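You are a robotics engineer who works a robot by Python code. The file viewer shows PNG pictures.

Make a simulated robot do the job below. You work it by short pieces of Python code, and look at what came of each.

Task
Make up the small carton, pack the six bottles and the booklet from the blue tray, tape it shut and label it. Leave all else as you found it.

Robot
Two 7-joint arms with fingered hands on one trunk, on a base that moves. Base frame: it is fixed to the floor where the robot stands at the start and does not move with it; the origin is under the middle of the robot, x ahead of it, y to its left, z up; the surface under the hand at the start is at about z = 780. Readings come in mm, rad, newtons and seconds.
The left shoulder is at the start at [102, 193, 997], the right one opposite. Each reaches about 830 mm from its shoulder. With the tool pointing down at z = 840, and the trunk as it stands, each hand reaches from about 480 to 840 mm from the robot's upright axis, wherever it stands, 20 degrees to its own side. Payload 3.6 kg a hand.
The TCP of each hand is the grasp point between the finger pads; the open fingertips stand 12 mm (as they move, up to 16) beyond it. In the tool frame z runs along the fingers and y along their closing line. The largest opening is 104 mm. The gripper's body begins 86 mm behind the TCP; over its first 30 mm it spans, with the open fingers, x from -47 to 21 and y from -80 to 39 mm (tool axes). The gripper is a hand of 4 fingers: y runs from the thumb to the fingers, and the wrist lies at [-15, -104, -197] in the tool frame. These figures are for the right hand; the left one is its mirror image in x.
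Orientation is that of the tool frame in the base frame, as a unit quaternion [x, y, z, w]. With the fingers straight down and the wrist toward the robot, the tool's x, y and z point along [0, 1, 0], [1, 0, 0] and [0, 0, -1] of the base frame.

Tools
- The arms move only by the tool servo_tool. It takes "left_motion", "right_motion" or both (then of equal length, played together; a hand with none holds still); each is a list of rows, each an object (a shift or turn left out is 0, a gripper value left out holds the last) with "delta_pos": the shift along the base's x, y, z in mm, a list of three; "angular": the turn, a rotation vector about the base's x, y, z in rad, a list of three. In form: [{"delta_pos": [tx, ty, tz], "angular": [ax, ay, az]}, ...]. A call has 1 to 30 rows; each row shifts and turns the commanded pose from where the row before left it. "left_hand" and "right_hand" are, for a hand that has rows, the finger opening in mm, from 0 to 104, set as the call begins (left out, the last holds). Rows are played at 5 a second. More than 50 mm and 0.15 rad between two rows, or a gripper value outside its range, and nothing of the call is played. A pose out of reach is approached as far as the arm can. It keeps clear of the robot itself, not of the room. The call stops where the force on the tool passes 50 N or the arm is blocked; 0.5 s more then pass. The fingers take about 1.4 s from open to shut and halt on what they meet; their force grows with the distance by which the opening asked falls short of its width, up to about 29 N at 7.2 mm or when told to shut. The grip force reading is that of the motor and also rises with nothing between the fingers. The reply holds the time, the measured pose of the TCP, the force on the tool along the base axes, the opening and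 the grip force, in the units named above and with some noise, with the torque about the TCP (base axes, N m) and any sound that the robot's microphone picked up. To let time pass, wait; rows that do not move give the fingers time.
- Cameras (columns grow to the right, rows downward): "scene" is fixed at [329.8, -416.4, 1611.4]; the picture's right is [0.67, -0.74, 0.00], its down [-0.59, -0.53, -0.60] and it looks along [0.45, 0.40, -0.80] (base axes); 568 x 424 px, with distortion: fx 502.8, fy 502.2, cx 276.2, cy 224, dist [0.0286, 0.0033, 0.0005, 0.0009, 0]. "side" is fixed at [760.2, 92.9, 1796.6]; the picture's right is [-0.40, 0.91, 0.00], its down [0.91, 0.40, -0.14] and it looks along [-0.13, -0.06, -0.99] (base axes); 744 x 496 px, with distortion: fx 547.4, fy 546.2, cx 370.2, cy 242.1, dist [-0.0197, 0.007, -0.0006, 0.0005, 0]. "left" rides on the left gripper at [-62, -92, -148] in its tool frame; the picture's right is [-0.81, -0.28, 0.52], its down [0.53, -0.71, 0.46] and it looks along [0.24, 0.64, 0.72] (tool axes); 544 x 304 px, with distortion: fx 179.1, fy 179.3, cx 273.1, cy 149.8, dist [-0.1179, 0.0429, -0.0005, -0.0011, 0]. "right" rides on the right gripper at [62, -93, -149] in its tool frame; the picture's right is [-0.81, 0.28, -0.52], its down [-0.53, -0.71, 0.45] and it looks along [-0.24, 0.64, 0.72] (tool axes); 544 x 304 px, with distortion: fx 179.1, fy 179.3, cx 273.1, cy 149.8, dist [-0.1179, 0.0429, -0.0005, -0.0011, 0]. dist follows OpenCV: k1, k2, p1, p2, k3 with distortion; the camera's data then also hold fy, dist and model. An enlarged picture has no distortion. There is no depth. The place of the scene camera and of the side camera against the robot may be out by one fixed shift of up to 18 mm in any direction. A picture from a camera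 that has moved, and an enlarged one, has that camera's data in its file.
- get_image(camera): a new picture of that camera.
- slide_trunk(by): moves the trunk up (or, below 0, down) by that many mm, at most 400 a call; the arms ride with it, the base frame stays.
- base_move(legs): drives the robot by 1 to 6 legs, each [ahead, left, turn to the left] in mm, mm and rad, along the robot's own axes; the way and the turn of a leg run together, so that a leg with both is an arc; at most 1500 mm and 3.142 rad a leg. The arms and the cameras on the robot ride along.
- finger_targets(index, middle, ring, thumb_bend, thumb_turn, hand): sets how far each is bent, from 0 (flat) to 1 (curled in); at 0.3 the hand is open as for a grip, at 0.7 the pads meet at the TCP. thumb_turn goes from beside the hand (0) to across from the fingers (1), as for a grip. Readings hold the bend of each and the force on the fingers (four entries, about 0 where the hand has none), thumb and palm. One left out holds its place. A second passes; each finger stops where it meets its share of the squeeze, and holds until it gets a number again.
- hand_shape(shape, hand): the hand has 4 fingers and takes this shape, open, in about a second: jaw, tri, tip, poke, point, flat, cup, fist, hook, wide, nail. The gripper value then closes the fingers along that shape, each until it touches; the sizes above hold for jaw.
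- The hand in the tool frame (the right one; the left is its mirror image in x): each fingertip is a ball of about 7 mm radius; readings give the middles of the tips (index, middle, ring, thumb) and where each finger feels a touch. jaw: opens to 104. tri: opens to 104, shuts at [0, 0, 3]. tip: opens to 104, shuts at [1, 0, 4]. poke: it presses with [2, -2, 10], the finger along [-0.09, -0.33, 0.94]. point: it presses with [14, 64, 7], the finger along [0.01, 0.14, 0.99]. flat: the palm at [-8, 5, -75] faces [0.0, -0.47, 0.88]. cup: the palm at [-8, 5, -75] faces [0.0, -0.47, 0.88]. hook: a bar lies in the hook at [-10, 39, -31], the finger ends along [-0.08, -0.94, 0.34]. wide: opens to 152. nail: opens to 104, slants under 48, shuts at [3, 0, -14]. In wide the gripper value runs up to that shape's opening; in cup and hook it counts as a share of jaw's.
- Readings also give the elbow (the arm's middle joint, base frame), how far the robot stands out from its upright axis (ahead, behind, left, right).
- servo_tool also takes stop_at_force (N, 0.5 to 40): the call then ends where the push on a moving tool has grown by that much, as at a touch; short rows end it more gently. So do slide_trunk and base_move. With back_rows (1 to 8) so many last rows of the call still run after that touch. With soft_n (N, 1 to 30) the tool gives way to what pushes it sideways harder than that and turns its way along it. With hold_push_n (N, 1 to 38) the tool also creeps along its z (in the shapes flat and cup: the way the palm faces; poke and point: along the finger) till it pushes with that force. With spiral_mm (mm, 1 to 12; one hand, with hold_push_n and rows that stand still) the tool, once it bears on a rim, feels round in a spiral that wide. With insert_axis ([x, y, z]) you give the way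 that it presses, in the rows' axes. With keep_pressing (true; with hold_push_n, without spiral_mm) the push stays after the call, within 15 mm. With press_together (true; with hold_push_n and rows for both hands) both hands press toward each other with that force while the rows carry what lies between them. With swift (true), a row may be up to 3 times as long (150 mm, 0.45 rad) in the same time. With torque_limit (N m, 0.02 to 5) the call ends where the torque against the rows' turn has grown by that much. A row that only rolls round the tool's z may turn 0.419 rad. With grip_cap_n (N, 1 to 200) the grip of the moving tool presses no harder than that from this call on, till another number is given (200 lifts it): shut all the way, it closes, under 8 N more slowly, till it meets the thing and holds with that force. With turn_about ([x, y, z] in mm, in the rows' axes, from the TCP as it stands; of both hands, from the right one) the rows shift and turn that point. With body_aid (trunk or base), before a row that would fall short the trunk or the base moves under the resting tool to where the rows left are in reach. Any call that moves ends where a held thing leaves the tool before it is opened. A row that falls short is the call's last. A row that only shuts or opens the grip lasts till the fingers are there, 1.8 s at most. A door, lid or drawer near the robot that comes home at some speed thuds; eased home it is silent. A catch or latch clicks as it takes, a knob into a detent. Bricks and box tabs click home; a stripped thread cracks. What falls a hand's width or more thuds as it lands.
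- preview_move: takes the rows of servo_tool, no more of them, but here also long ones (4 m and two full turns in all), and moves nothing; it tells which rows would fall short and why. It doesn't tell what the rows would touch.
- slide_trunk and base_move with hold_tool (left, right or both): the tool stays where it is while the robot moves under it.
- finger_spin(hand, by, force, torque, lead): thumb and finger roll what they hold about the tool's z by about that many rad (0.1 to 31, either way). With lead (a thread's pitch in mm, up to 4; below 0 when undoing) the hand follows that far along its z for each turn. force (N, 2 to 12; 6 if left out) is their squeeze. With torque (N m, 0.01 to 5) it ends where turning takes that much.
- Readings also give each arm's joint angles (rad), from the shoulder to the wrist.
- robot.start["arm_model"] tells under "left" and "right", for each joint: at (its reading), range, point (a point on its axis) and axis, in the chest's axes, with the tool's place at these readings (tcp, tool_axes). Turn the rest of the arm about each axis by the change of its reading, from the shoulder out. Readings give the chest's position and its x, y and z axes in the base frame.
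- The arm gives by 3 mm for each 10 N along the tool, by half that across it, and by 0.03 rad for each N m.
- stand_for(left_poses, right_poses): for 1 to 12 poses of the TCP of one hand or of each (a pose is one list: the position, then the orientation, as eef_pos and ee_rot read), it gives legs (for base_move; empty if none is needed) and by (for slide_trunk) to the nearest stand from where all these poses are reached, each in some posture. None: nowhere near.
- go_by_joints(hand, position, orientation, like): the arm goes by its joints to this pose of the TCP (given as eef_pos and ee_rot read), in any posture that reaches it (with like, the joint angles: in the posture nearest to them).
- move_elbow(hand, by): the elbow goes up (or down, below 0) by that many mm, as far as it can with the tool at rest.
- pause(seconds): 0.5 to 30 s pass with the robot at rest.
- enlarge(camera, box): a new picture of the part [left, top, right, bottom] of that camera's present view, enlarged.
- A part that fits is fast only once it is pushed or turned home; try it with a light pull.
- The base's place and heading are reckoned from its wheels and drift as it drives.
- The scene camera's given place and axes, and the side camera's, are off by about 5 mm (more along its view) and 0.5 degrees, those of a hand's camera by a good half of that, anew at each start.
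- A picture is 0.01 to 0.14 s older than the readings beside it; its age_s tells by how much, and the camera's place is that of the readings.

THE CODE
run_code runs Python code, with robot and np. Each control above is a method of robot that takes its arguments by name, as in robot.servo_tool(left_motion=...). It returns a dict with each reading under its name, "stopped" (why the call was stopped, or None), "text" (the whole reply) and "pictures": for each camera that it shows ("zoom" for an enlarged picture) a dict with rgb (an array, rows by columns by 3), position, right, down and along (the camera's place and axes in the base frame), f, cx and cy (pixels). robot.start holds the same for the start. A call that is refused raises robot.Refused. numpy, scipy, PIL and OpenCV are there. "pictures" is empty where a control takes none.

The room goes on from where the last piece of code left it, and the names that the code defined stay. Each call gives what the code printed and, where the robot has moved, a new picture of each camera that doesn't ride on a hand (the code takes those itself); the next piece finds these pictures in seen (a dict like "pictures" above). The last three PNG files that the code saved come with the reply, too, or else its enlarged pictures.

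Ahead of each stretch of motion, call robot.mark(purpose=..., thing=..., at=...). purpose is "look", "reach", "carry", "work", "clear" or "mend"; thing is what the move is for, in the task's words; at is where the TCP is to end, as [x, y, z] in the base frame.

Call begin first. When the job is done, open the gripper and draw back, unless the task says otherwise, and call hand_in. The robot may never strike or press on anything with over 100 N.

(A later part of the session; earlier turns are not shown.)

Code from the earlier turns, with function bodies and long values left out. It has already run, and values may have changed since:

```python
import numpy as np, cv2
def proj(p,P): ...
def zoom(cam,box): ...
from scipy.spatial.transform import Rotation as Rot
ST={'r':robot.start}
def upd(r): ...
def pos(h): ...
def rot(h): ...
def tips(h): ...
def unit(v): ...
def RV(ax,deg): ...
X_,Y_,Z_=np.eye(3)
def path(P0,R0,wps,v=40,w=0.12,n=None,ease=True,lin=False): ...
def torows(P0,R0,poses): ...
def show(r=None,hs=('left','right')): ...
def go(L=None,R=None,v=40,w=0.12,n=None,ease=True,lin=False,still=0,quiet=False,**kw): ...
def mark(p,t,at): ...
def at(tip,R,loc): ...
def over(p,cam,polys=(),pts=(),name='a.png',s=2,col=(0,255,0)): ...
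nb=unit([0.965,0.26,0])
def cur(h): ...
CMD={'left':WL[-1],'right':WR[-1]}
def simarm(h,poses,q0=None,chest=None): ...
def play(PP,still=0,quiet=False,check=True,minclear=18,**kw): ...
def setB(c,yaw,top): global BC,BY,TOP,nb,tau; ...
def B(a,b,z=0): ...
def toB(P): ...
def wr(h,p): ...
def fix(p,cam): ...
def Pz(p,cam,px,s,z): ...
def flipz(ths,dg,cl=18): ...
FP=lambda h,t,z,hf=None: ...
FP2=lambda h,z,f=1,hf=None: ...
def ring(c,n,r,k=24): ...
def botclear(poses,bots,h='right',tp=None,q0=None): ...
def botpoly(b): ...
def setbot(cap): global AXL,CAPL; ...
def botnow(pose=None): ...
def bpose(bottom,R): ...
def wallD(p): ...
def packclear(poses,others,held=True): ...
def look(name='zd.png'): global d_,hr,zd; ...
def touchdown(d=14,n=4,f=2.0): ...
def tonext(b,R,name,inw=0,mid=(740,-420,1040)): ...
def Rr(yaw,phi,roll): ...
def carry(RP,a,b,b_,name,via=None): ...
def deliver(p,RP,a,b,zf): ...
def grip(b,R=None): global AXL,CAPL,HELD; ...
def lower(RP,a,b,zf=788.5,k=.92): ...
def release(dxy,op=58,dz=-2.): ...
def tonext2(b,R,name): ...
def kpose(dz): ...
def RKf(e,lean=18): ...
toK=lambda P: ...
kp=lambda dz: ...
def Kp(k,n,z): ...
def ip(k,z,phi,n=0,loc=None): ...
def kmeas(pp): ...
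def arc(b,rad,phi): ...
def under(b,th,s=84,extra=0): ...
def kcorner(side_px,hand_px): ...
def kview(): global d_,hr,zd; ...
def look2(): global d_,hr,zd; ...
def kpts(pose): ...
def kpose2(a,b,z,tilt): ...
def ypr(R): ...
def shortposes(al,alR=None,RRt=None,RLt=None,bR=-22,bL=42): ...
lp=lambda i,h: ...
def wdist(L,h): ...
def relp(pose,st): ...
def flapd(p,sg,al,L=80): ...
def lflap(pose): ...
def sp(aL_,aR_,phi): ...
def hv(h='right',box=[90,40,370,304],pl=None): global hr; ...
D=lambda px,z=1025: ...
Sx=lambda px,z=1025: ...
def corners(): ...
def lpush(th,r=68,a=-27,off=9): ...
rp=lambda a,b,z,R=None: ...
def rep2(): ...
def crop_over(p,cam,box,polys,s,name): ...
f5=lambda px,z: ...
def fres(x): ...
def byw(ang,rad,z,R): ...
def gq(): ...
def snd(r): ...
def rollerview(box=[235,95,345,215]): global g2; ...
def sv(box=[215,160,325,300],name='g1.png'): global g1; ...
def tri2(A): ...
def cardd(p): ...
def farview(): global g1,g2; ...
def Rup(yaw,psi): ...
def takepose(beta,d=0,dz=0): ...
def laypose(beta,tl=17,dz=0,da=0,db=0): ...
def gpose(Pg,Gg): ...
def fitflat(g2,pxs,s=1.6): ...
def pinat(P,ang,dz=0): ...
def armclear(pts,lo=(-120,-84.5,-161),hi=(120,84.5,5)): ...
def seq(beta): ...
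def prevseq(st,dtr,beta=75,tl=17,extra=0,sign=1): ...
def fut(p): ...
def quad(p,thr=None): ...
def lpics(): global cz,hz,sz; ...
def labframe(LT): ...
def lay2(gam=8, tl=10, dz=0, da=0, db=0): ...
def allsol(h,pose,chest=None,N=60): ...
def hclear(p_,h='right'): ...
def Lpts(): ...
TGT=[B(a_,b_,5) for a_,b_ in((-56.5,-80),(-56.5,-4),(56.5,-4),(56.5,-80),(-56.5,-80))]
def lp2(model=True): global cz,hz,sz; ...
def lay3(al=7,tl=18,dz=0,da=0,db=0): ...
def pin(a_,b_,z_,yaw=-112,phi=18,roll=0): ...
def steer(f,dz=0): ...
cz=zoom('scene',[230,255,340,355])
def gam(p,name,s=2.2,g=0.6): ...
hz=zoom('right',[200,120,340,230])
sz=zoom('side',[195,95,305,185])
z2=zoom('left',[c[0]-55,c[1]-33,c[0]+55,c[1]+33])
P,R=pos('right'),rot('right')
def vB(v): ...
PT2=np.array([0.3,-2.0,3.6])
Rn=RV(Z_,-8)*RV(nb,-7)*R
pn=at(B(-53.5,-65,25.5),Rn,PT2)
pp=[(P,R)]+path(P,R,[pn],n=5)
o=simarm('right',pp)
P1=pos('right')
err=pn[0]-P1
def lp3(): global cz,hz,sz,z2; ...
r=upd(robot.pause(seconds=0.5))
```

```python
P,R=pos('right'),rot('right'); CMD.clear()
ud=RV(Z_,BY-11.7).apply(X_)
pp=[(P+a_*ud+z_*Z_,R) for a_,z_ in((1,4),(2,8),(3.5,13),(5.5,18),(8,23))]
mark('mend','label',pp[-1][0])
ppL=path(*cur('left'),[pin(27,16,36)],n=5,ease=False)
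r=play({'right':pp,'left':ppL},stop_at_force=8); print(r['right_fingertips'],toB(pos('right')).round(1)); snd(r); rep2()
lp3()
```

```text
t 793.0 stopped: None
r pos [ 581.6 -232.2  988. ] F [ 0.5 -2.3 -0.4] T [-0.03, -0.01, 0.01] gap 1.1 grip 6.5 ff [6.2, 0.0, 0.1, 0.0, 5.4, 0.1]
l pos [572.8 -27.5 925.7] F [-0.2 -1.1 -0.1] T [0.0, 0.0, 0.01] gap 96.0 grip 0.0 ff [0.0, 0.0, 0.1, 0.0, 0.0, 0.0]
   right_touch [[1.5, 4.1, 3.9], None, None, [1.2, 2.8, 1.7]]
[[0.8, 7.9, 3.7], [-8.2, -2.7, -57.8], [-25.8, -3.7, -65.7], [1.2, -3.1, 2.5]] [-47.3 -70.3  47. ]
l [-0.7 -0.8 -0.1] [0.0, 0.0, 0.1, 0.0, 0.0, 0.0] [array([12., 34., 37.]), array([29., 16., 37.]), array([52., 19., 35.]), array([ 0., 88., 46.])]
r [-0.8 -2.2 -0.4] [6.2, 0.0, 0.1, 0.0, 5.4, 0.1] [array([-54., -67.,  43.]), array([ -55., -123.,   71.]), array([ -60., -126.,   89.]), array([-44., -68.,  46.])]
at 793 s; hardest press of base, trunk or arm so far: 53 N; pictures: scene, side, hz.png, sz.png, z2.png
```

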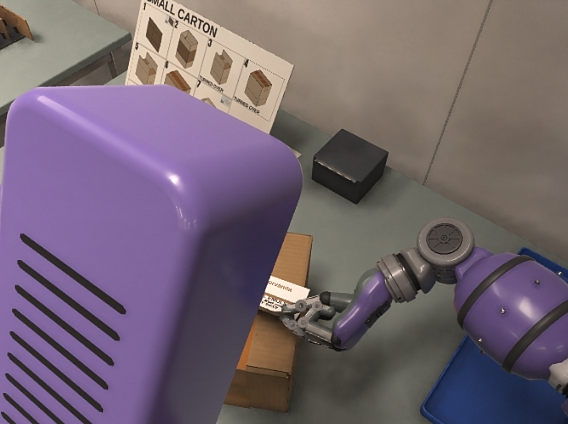

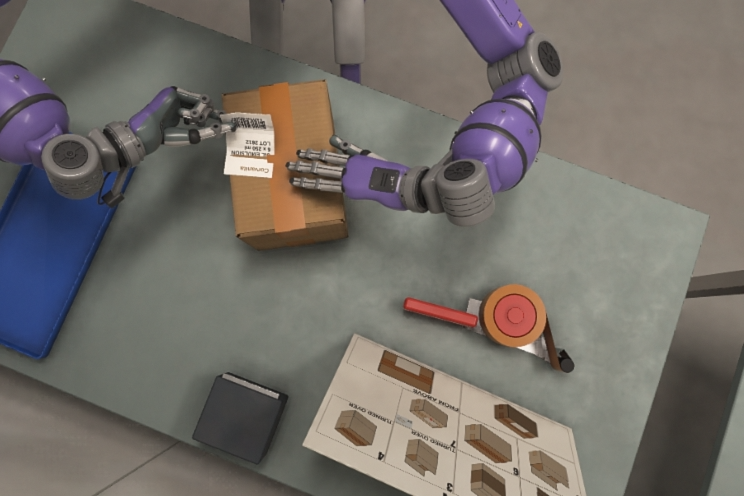

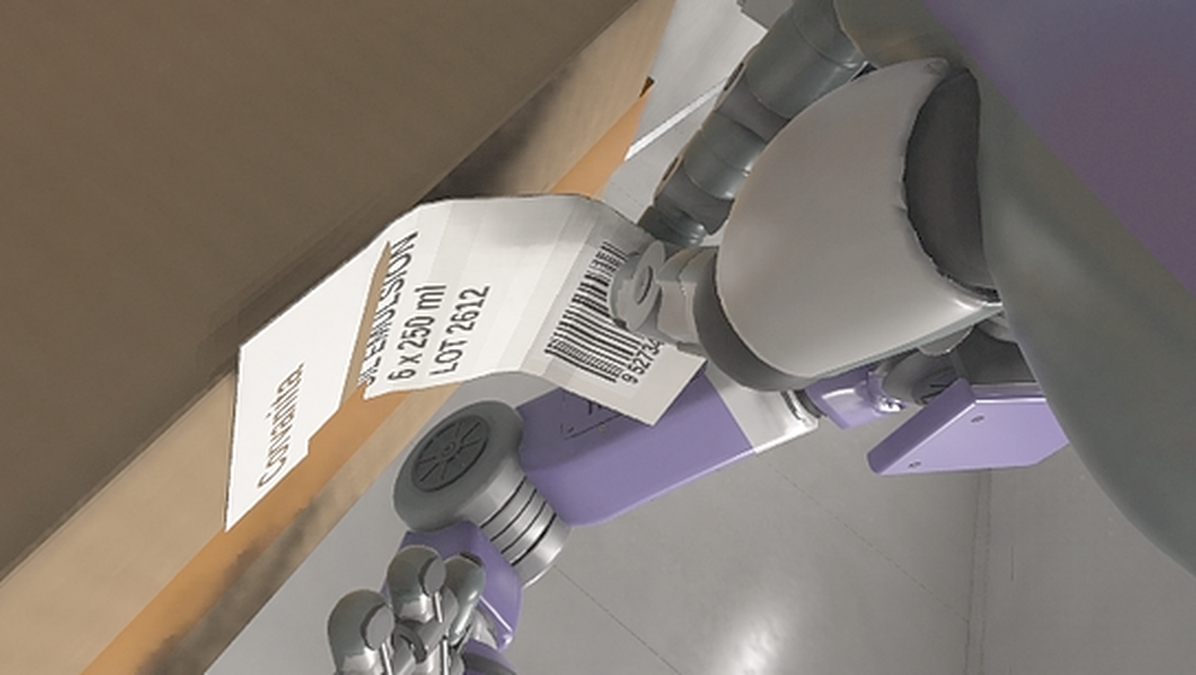

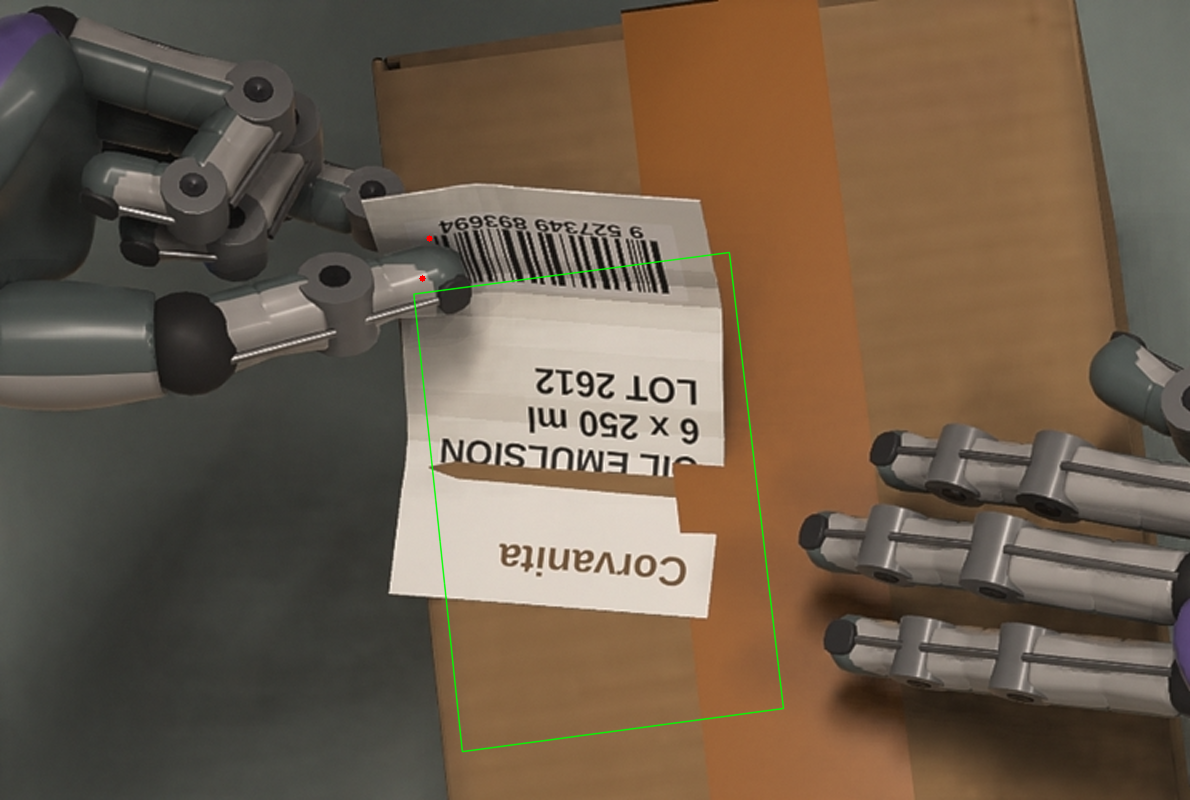

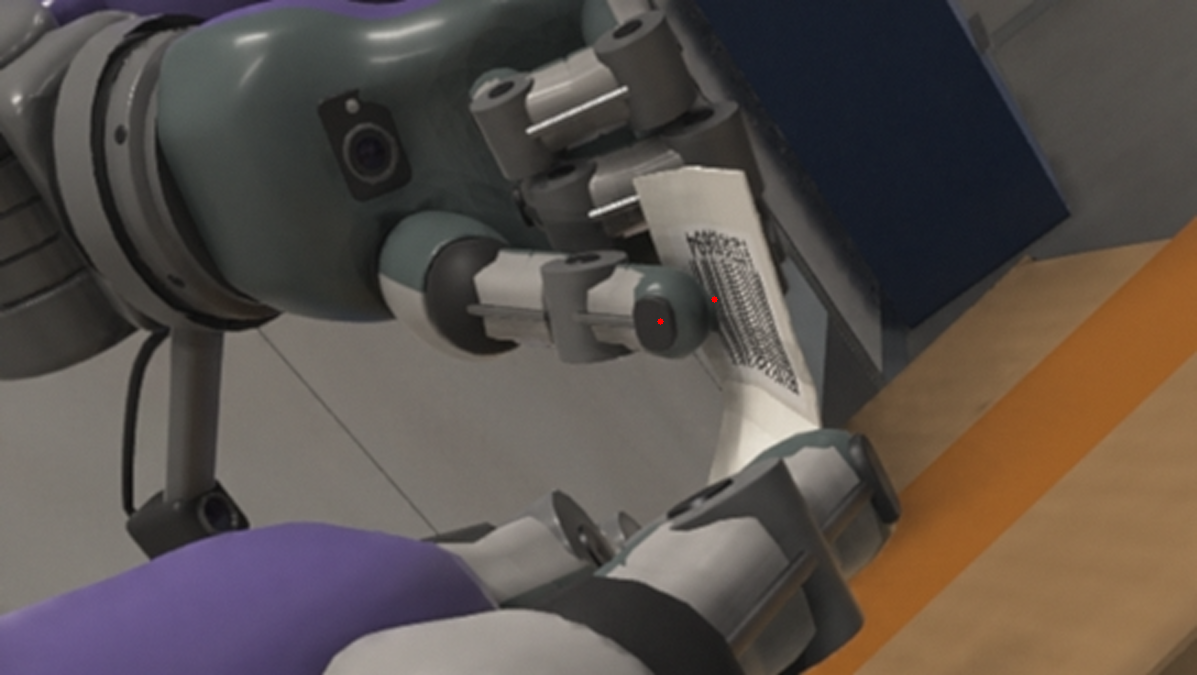

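```python
P,R=cur('right')
pp=[(P+a_*ud+z_*Z_,R) for a_,z_ in((4,4),(8,8),(12,12),(15,16),(17,20),(19,24),(21,28))]
mark('mend','label',pp[-1][0])
r=play({'right':pp},stop_at_force=8); print(r['right_fingertips'],toB(pos('right')).round(1)); snd(r); rep2()
lp3()
```

```text
t 794.9 stopped: None
r pos [ 601.  -222.  1015.2] F [ 0.2 -0.8 -0.1] T [-0.01, 0.01, 0.02] gap 1.1 grip 6.7 ff [5.9, 0.1, 0.0, 0.1, 5.4, 0.0]
   right_touch [[1.3, 4.1, 2.5], None, None, [1.4, 3.1, 1.8]]
   right off by [-1.5  2.3 -2. ] 0.0 deg
[[0.8, 7.9, 3.7], [-8.2, -2.7, -57.8], [-25.8, -3.7, -65.7], [1.2, -3.1, 2.5]] [-25.5 -71.9  74.2]
l [-0.2 -0.1  0.6] [0.1, 0.0, 0.0, 0.0, 0.0, 0.0] [array([12., 35., 37.]), array([29., 16., 37.]), array([52., 19., 35.]), array([ 1., 89., 46.])]
r [-0.3 -0.8 -0.1] [5.9, 0.1, 0.0, 0.1, 5.4, 0.0] [array([-32., -68.,  70.]), array([ -33., -125.,   98.]), array([ -38., -127.,  116.]), array([-22., -70.,  73.])]
at 795 s; hardest press of base, trunk or arm so far: 53 N; pictures: scene, side, hz.png, sz.png, z2.png
```

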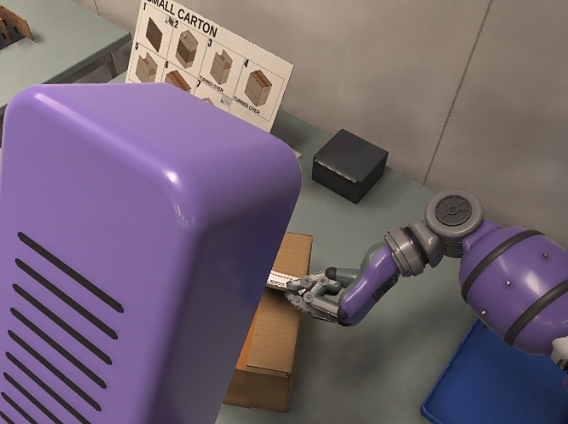

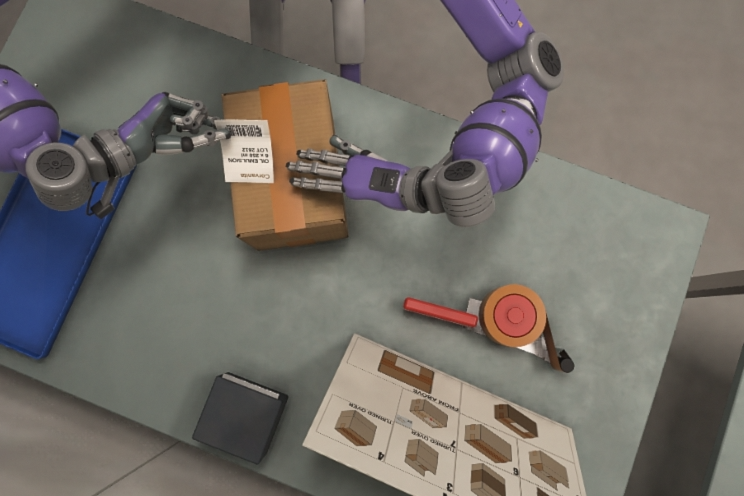

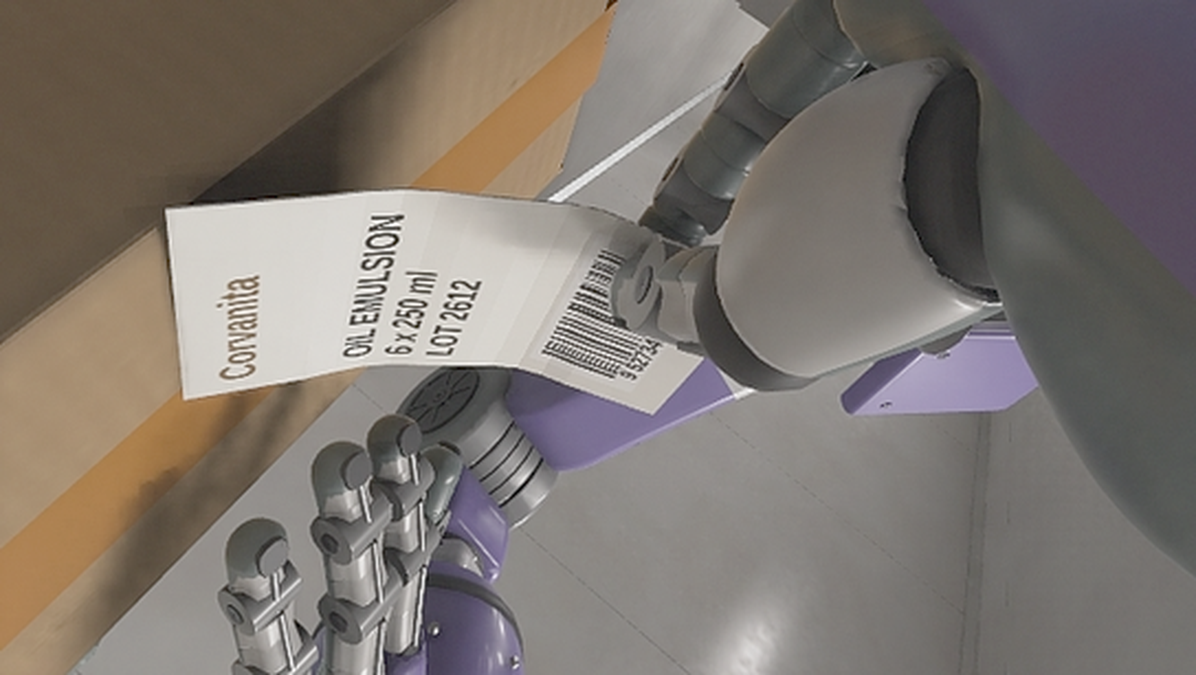

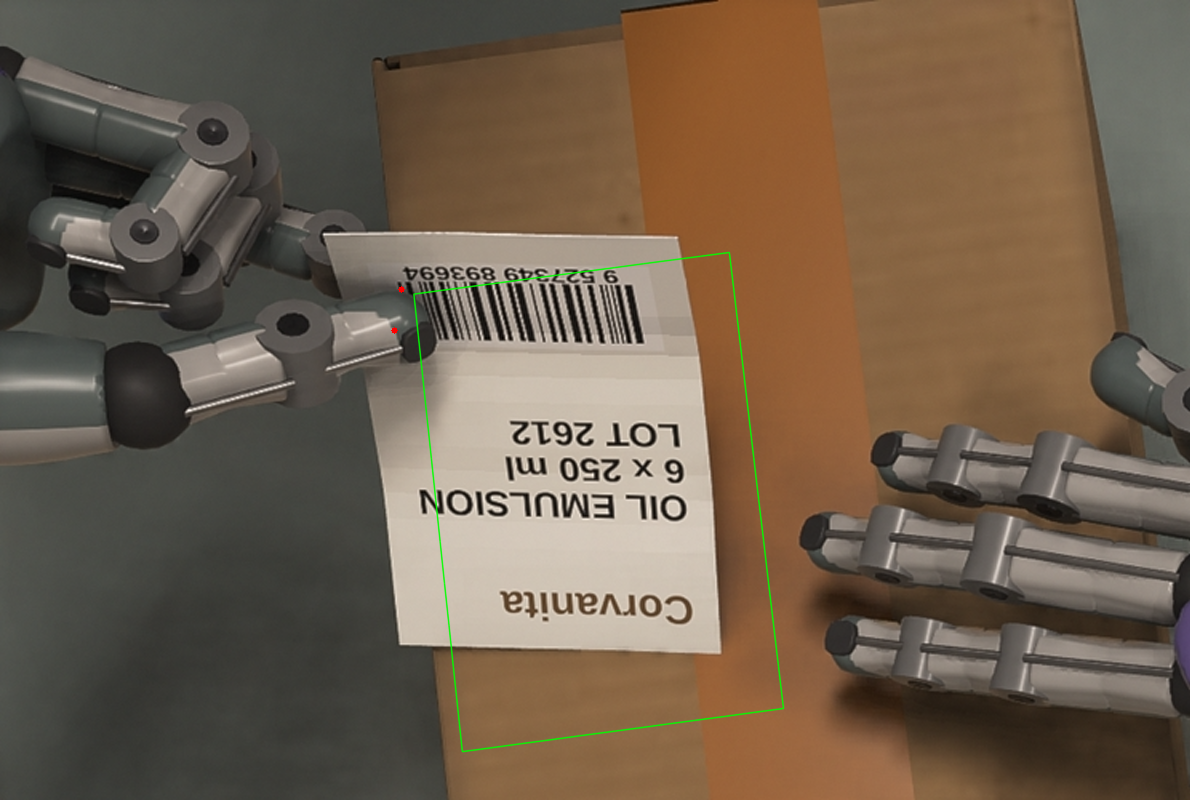

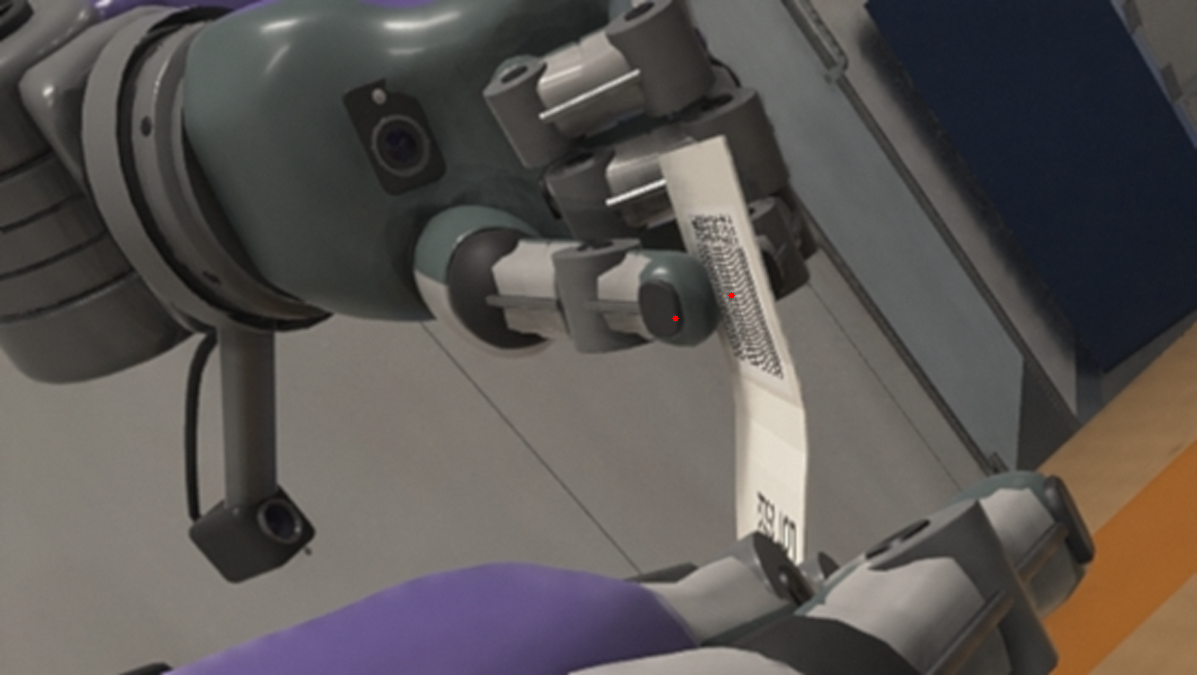

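```python
OB={'FR':[(sz,'side',1.6,(324,233)),(z2,'left',2.2,(661,153))],
 'FL':[(sz,'side',1.6,(678,237)),(hz,'right',2.2,(654,413)),(z2,'left',2.2,(723,137))],
 'H1L':[(sz,'side',1.6,(697,354)),(hz,'right',2.2,(520,366)),(z2,'left',2.2,(803,405))],
 'H2L':[(sz,'side',1.6,(714,500)),(hz,'right',2.2,(345,367))],
 'BL':[(sz,'side',1.6,(720,653)),(hz,'right',2.2,(184,399))],
 'BR':[(sz,'side',1.6,(400,645)),(hz,'right',2.2,(165,209))]}
LW={}
for k,v in OB.items():
    X,e=tri2(v); LW[k]=X; print(k,toB(X).round(1),[float(a) for a in e])
for a_,b_ in(('FL','FR'),('BL','BR'),('H1L','FL'),('H2L','H1L'),('BL','H2L')):
    d=LW[a_]-LW[b_]; print(a_,b_,round(np.linalg.norm(d),1),vB(unit(d)*100))
P,R=pos('right'),rot('right'); print({k:R.inv().apply(v-P).round(1) for k,v in LW.items()},ST['r']['right_joint angles'])
```

```text
FR [-39.  -77.9  94.1] [1.3, 1.3]
FL [-28.9  -3.5  92.2] [1.6, 1.5, 1.0]
H1L [-15.   -7.   57.5] [1.7, 1.1, 1.0]
H2L [ 11.9 -11.3  26.4] [1.0, 1.0]
BL [ 41.2 -17.    6.4] [0.5, 0.5]
BR [ 28.7 -91.6   6.5] [0.8, 0.8]
FL FR 75.2 [13.4 99.1 -2.5]
BL BR 75.6 [16.5 98.6 -0.2]
H1L FL 37.6 [ 36.9  -9.3 -92.5]
H2L H1L 41.3 [ 65.2 -10.4 -75.2]
BL H2L 36.0 [ 81.4 -16.  -55.8]
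{'FR': array([-20.1,   6.6, -12.9]), 'FL': array([-37.5,   1.2,  60.1]), 'H1L': array([-0.8, -1.7, 67.8]), 'H2L': array([ 36.3, -18.2,  75.5]), 'BL': array([ 64.4, -40.3,  79.2]), 'BR': array([ 82.6, -32.1,   6.3])} [2.293, 0.918, -1.765, 1.784, 2.824, -1.414, 3.028]
at 795 s; hardest press of base, trunk or arm so far: 53 N; pictures: none, as the robot has not moved
```

```python
P,R=pos('right'),rot('right'); CMD.clear()
w_=unit(LW['BL']-LW['BR']+LW['FL']-LW['FR']); u1=unit(LW['H1L']-LW['FL']); print(u1@w_); u1=unit(u1-(u1@w_)*w_)
M1=R.inv().as_matrix()@np.c_[u1,w_,np.cross(u1,w_)]; H1t=R.inv().apply(LW['H1L']-P)
def lay4(sg,a_,h_,b_=-4,yaw=0,tl=0):
    Rl=RV(Z_,yaw)*RV(tau,-tl)*RV(nb,sg)*RV(Z_,BY); R_=Rl*Rot.from_matrix(M1).inv()
    return at(B(a_,b_,5.3+h_),R_,H1t)
A1=lay4(44,-10,42); A2=lay4(44,-17,11)
pp=path(P,R,[lay4(55,-12,54,-5,-3),A1],v=8,w=0.07); print(len(pp))
for ps in(A1,A2): print(toB(ps[0]).round(0),'idx',toB(ps[0]+ps[1].apply([0.8,7.9,3.7])).round(0),'DIP',toB(ps[0]+ps[1].apply([3,21,-16])).round(0),'PIP',toB(ps[0]+ps[1].apply([6,42,-37])).round(0),'mid',toB(ps[0]+ps[1].apply([-11,47,-33])).round(0),wr('right',ps).round(0))
print(robot.preview_move(right_motion=torows(P,R,pp+[A2]))['text'].split('\n')[0][:300]); o=simarm('right',pp+[A2]); print(o[-1][0].round(2),o[-1][2])
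mark('mend','label',A2[0])
r=play({'right':pp},still=2); print(r['right_fingertips'],r['right_joint angles'],vB(pos('right')-A1[0]),np.degrees((rot('right')*A1[1].inv()).as_rotvec()).round(1)); snd(r)
lp3()
```

```text
-0.024145414555683104
8
[-17. -70.  62.] idx [-22. -67.  55.] DIP [-32. -88.  49.] PIP [ -48. -111.   38.] mid [ -62. -104.   46.] [ 743. -341. 1128.]
[-24. -70.  31.] idx [-29. -67.  24.] DIP [-39. -88.  18.] PIP [ -55. -111.    7.] mid [ -69. -104.   15.] [ 737. -344. 1097.]
every row is in reach
[ 2.2  0.9 -1.8  1.9  2.6 -1.3  2.7] 0.0030121965441092776
t 797.0 stopped: None
r pos [ 607.8 -217.7 1003.7] F [0.  0.2 0. ] T [0.04, 0.0, -0.03] gap 1.1 grip 6.6 ff [5.9, 0.0, 0.0, 0.1, 5.4, 0.0]
   left_mean force [-0.04, -0.38, -0.14]
   right_mean force [-0.1, 0.31, -0.3]
   right_touch [[1.9, 4.1, 2.8], None, None, [1.1, 3.0, 2.2]]
[[0.8, 7.9, 3.7], [-8.2, -2.7, -57.8], [-25.8, -3.7, -65.7], [1.2, -3.1, 2.5]] [2.304, 0.929, -1.724, 1.845, 2.602, -1.347, 2.752] [-0.5 -1.8  1.1] [ 0.2 -0.3 -0.3]
at 797 s; hardest press of base, trunk or arm so far: 53 N; pictures: scene, side, hz.png, sz.png, z2.png
```

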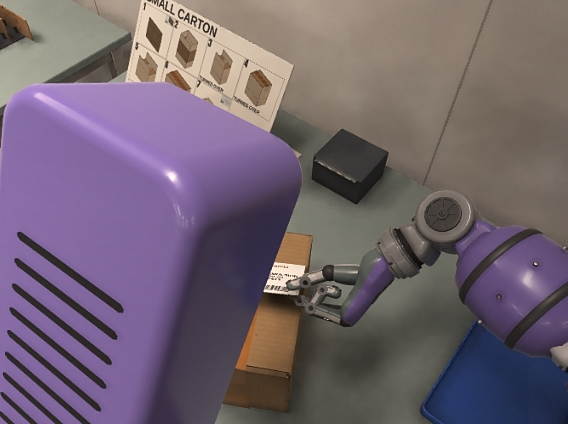

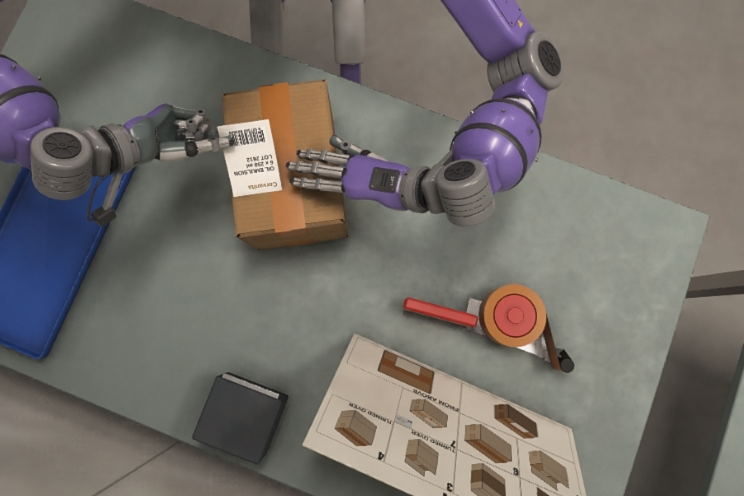

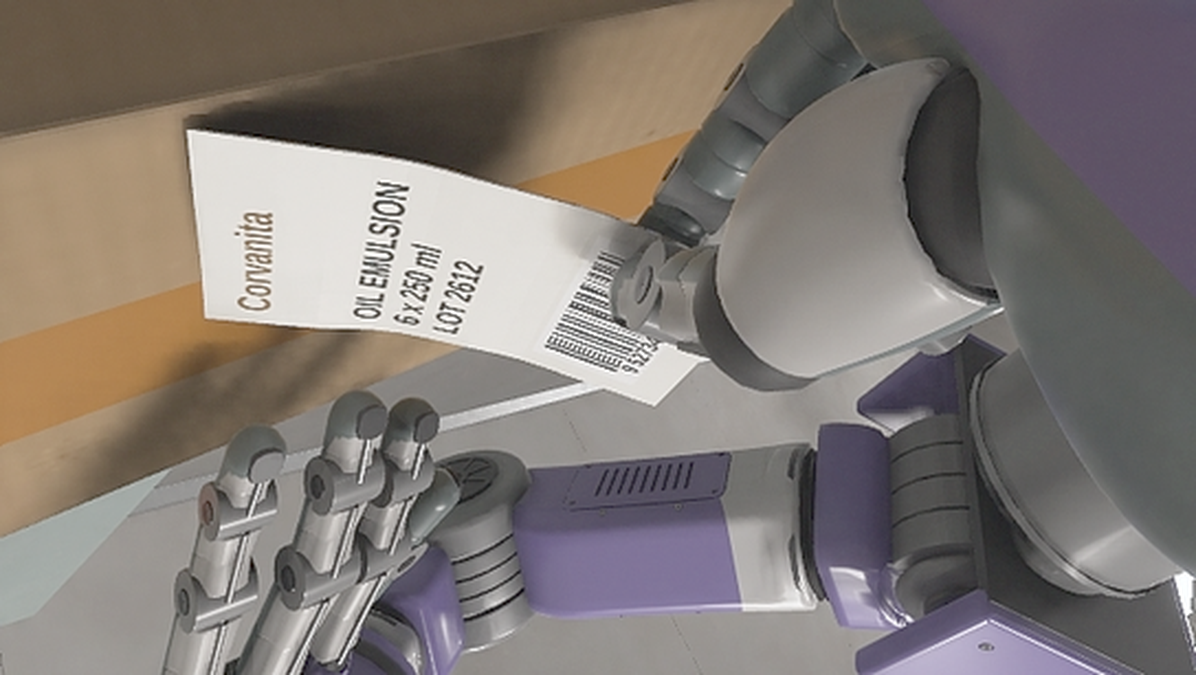

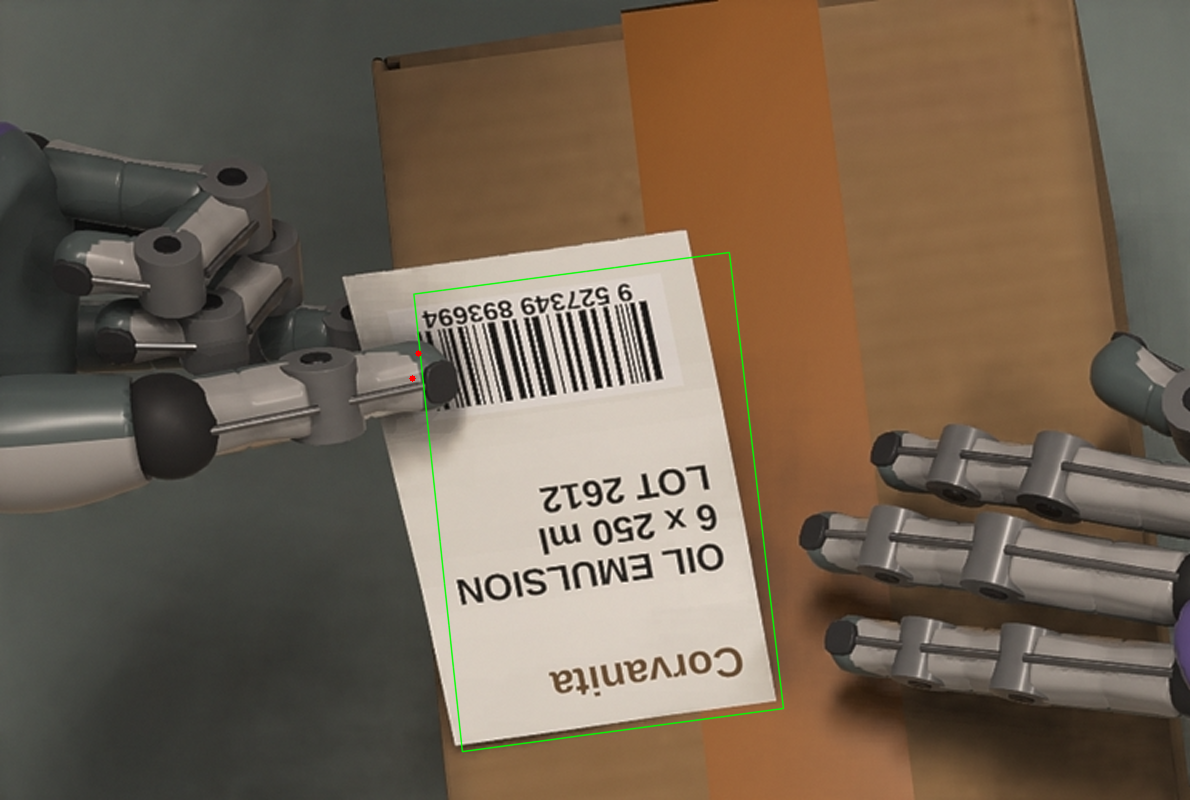

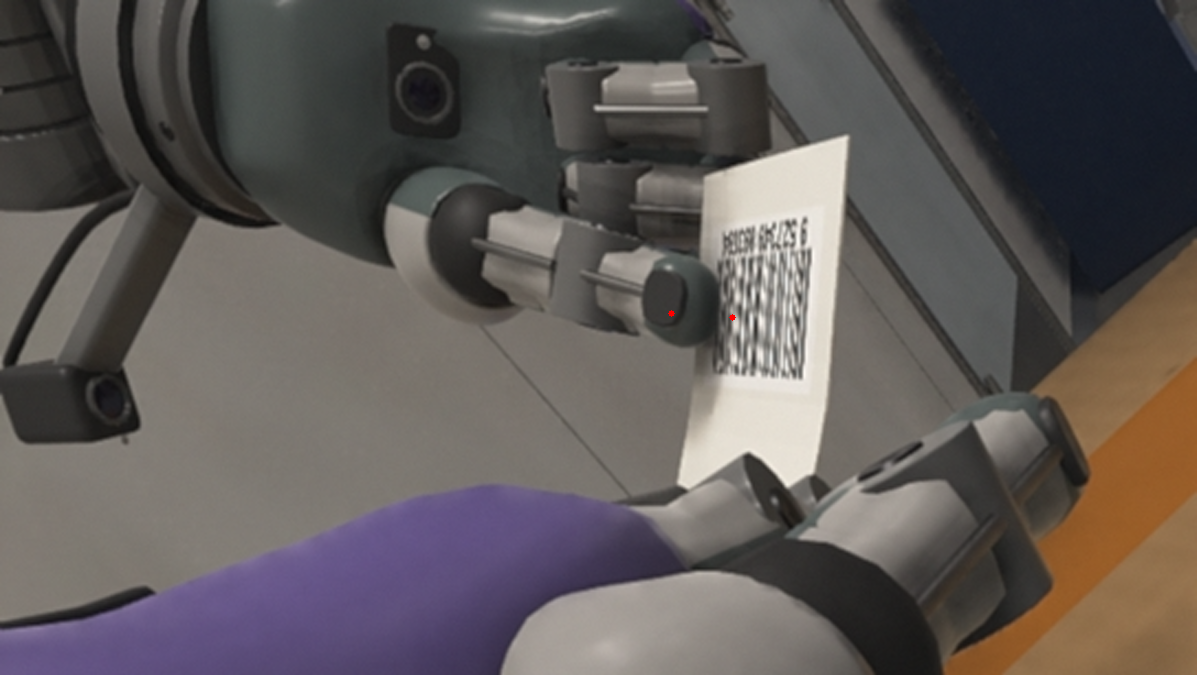

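```python
OB={'FR':[(sz,'side',1.6,(343,277)),(z2,'left',2.2,(704,177))],
 'FL':[(sz,'side',1.6,(686,231)),(hz,'right',2.2,(655,406)),(z2,'left',2.2,(849,136))],
 'BL':[(sz,'side',1.6,(776,701)),(hz,'right',2.2,(205,319))],
 'BR':[(sz,'side',1.6,(455,745)),(hz,'right',2.2,(188,129))]}
LW2={}
for k,v in OB.items():
    X,e=tri2(v); LW2[k]=X; print(k,toB(X).round(1),[float(a) for a in e])
P,R=pos('right'),rot('right'); print('H1 model',toB(P+R.apply(H1t)).round(1))
# carton edges at the label, in the same picture
for nm,px in(('right edge',(437,680)),('right edge',(385,130)),('tape R',(700,720)),('tape L',(905,700)),('tape R',(632,100)),('tape L',(832,100))): print(nm,toB(Pz(sz,'side',px,1.6,945.5)).round(1))
```

```text
FR [-35.7 -79.3  75.6] [0.9, 0.9]
FL [-38.   -4.2  71.7] [1.5, 0.4, 1.1]
BL [54.5 -5.4  5.1] [0.2, 0.2]
BR [ 54.9 -81.2   5.9] [0.2, 0.2]
H1 model [-10.1  -5.9  48.5]
right edge [ 38.5 -84.2   4.5]
right edge [-98.5 -82.8   4.5]
tape R [ 56.6 -23.8   4.5]
tape L [58.4 24.7  4.5]
tape R [-97.9 -22.9   4.5]
tape L [-91.3  24.9   4.5]
at 797 s; hardest press of base, trunk or arm so far: 53 N; pictures: none, as the robot has not moved
```

```python
P,R=pos('right'),rot('right'); CMD.clear()
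wp=[(P+a_*tau+b_*nb+z_*Z_,R) for a_,b_,z_ in((-2.5,1.8,-8),(-5,1.8,-18),(-6.7,1.8,-32))]
mark('carry','label',wp[-1][0])
r=go(R=wp,L=[pin(27,-8,42),pin(27,-30,34)],n=8,still=2); print(r['right_fingertips'],'H1 model',toB(pos('right')+rot('right').apply(H1t)).round(1)); snd(r); rep2()
hz=zoom('right',[160,130,320,260]); gam(hz,'hz.png')
sz=zoom('side',[185,85,325,205]); over(sz,'side',[TGT],[tips('right')[0],tips('right')[3]],'sz.png',1.6)
cz=zoom('scene',[230,245,340,345]); over(cz,'scene',[TGT],[tips('right')[0]],'cz.png',1.8)
```

```text
t 799.1 stopped: None
l pos [597.6 -68.9 923.1] F [ 0.3 -0.1 -0.1] T [0.01, 0.01, 0.05] gap 96.0 grip 0.0 ff [0.0, 0.1, 0.1, 0.0, 0.0, 0.1]
r pos [ 601.7 -219.3  972.8] F [-0.4 -2.5 -0.4] T [-0.02, 0.0, 0.01] gap 1.1 grip 6.8 ff [5.8, 0.0, 0.0, 0.0, 5.3, 0.1]
   left_mean force [-0.07, 0.09, -0.13]
   right_mean force [0.34, -1.59, 0.17]
   right_touch [[2.0, 4.0, 3.0], None, None, [1.8, 4.0, 2.0]]
[[0.8, 7.9, 3.7], [-8.2, -2.7, -57.8], [-25.8, -3.7, -65.7], [1.2, -3.1, 2.5]] H1 model [-16.3  -4.   17.5]
l [-0.   0.1 -0.1] [0.0, 0.1, 0.1, 0.0, 0.0, 0.1] [array([ 11., -14.,  35.]), array([ 28., -32.,  34.]), array([ 51., -29.,  32.]), array([-0., 40., 43.])]
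r [-0.5 -1.5  0.2] [5.8, 0.0, 0.0, 0.0, 5.3, 0.1] [array([-28., -67.,  25.]), array([ -32., -124.,   53.]), array([ -44., -127.,   68.]), array([-20., -68.,  32.])]
at 799 s; hardest press of base, trunk or arm so far: 53 N; pictures: scene, side, hz.png, sz.png, cz.png
```

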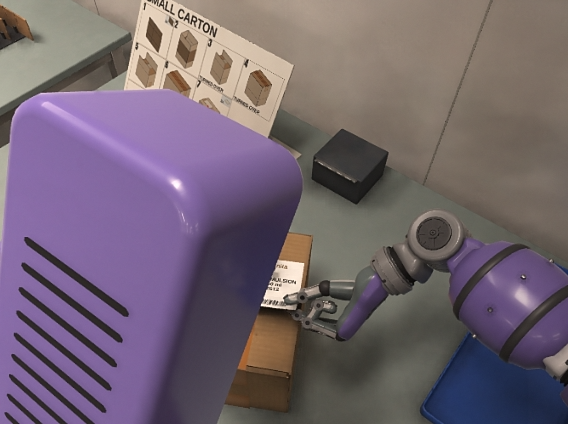

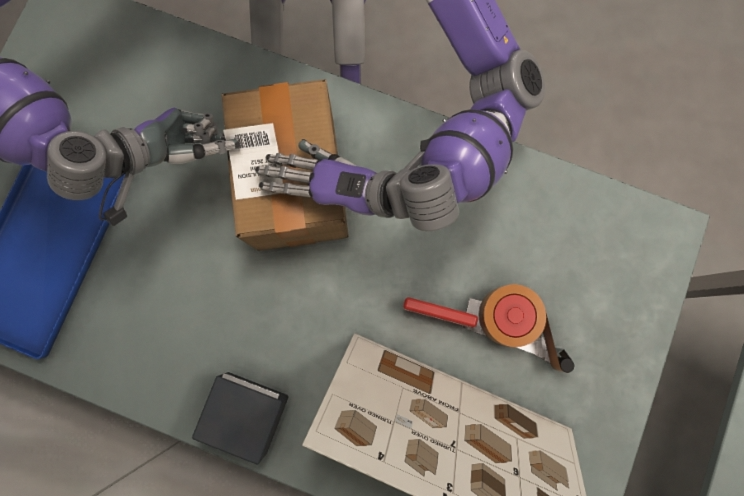

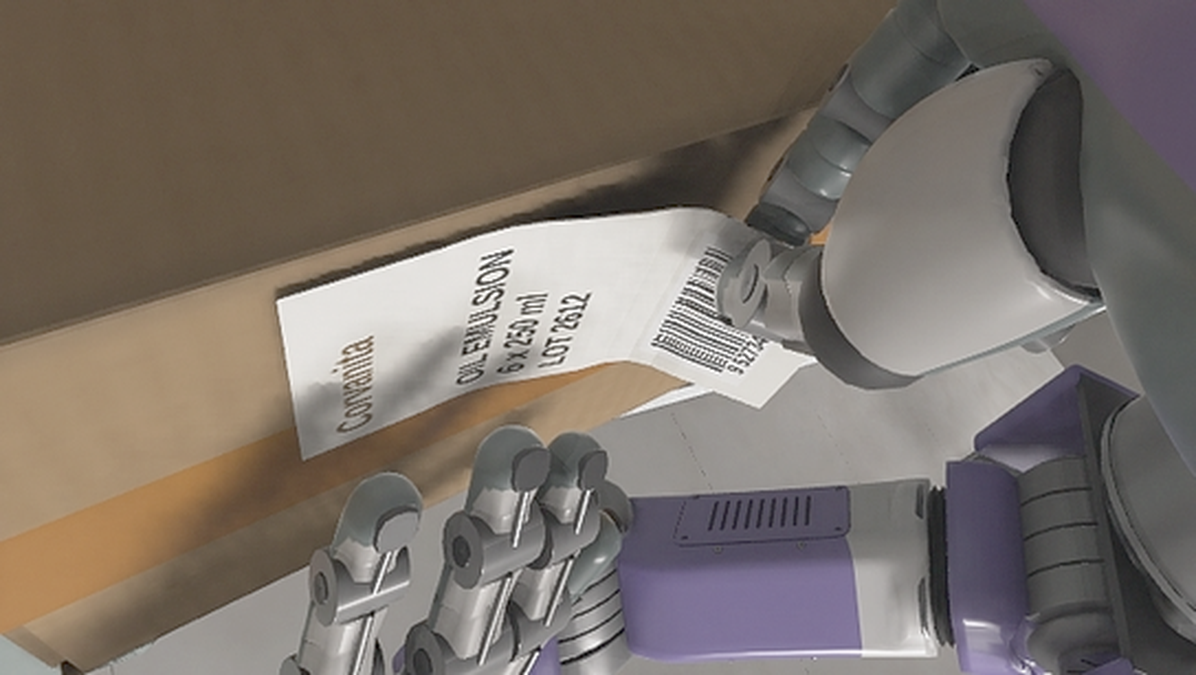

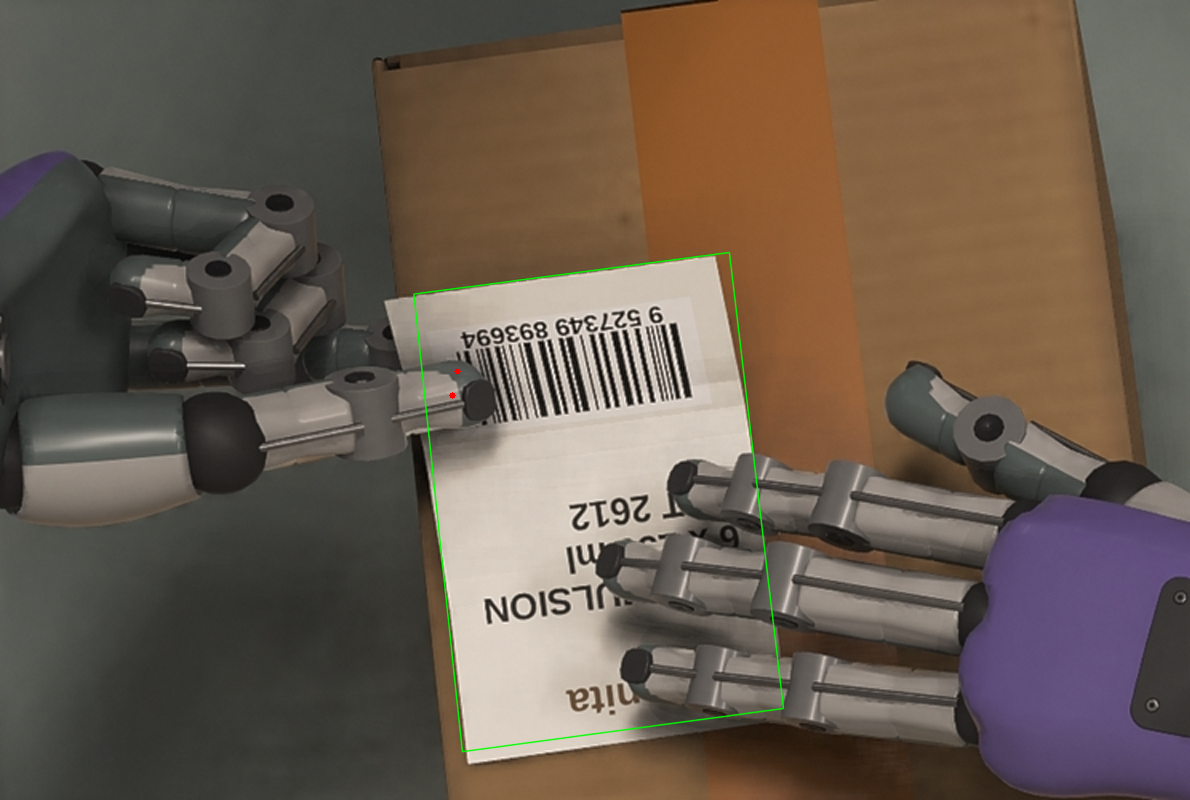

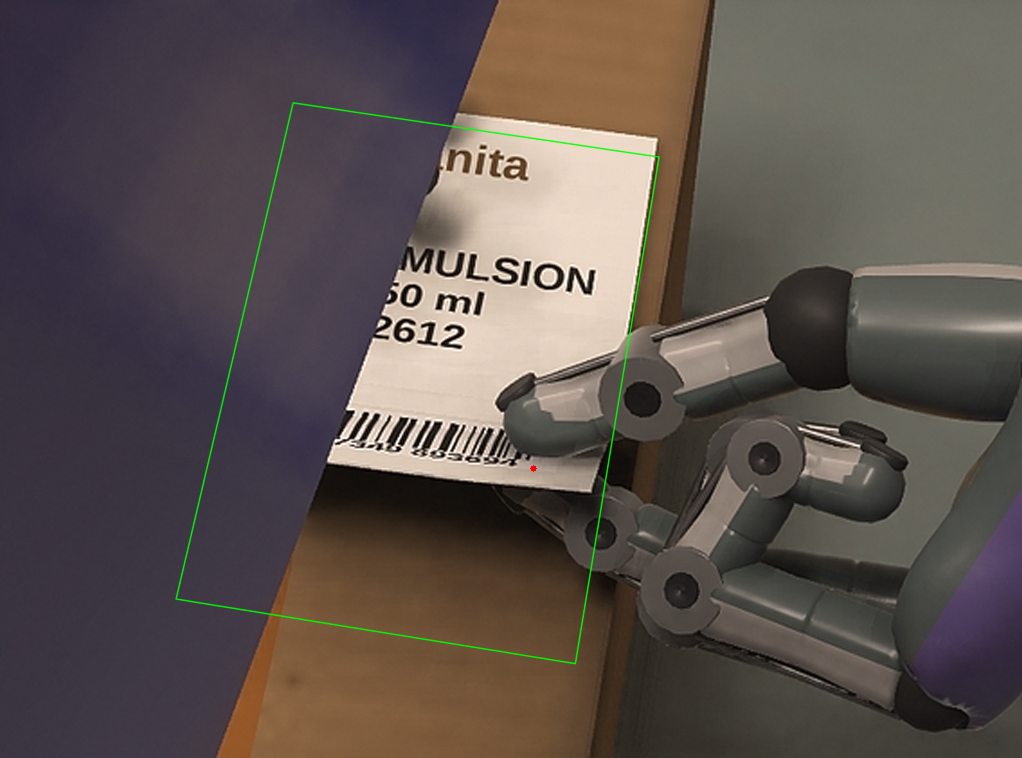

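```python
mark('work','label',pin(28,-42,4)[0])
r=go(L=[pin(28,-40,22),pin(28,-42,13),pin(28,-42,4)],n=6,still=2); rep2(); snd(r)
hz=zoom('right',[160,130,320,260]); gam(hz,'hz.png')
sz=zoom('side',[185,85,325,205]); over(sz,'side',[TGT],[],'sz.png',1.6)
```

```text
t 801.2 stopped: None
l pos [602.5 -73.6 898. ] F [-1.2  0.7  7.9] T [-0.69, -0.23, -0.08] gap 0.0 grip 0.2 ff [3.1, 2.5, 1.9, 0.1, 0.0, 0.1]
   left_mean force [-1.7, 1.01, 7.21]
   left_touch [[-12.4, 97.4, -21.9], [10.0, 106.9, -15.8], [31.6, 95.8, -18.4], None]
   right_mean force [0.32, -0.42, -0.93]
   right_touch [[1.0, 4.0, 4.3], None, None, [0.4, 1.8, 1.8]]
   left off by [-1.4  3.1  4.5] 1.5 deg
l [-0.9  1.8  7.2] [3.1, 2.5, 1.9, 0.1, 0.0, 0.1] [array([ 10., -19.,  15.]), array([ 26., -38.,  13.]), array([ 51., -37.,  12.]), array([ 1., 36., 18.])]
r [ 0.1 -0.5 -0.9] [6.0, 0.0, 0.0, 0.1, 5.2, 0.0] [array([-29., -65.,  25.]), array([ -33., -122.,   53.]), array([ -44., -125.,   68.]), array([-21., -66.,  32.])]
at 801 s; hardest press of base, trunk or arm so far: 53 N; pictures: scene, side, hz.png, sz.png
```

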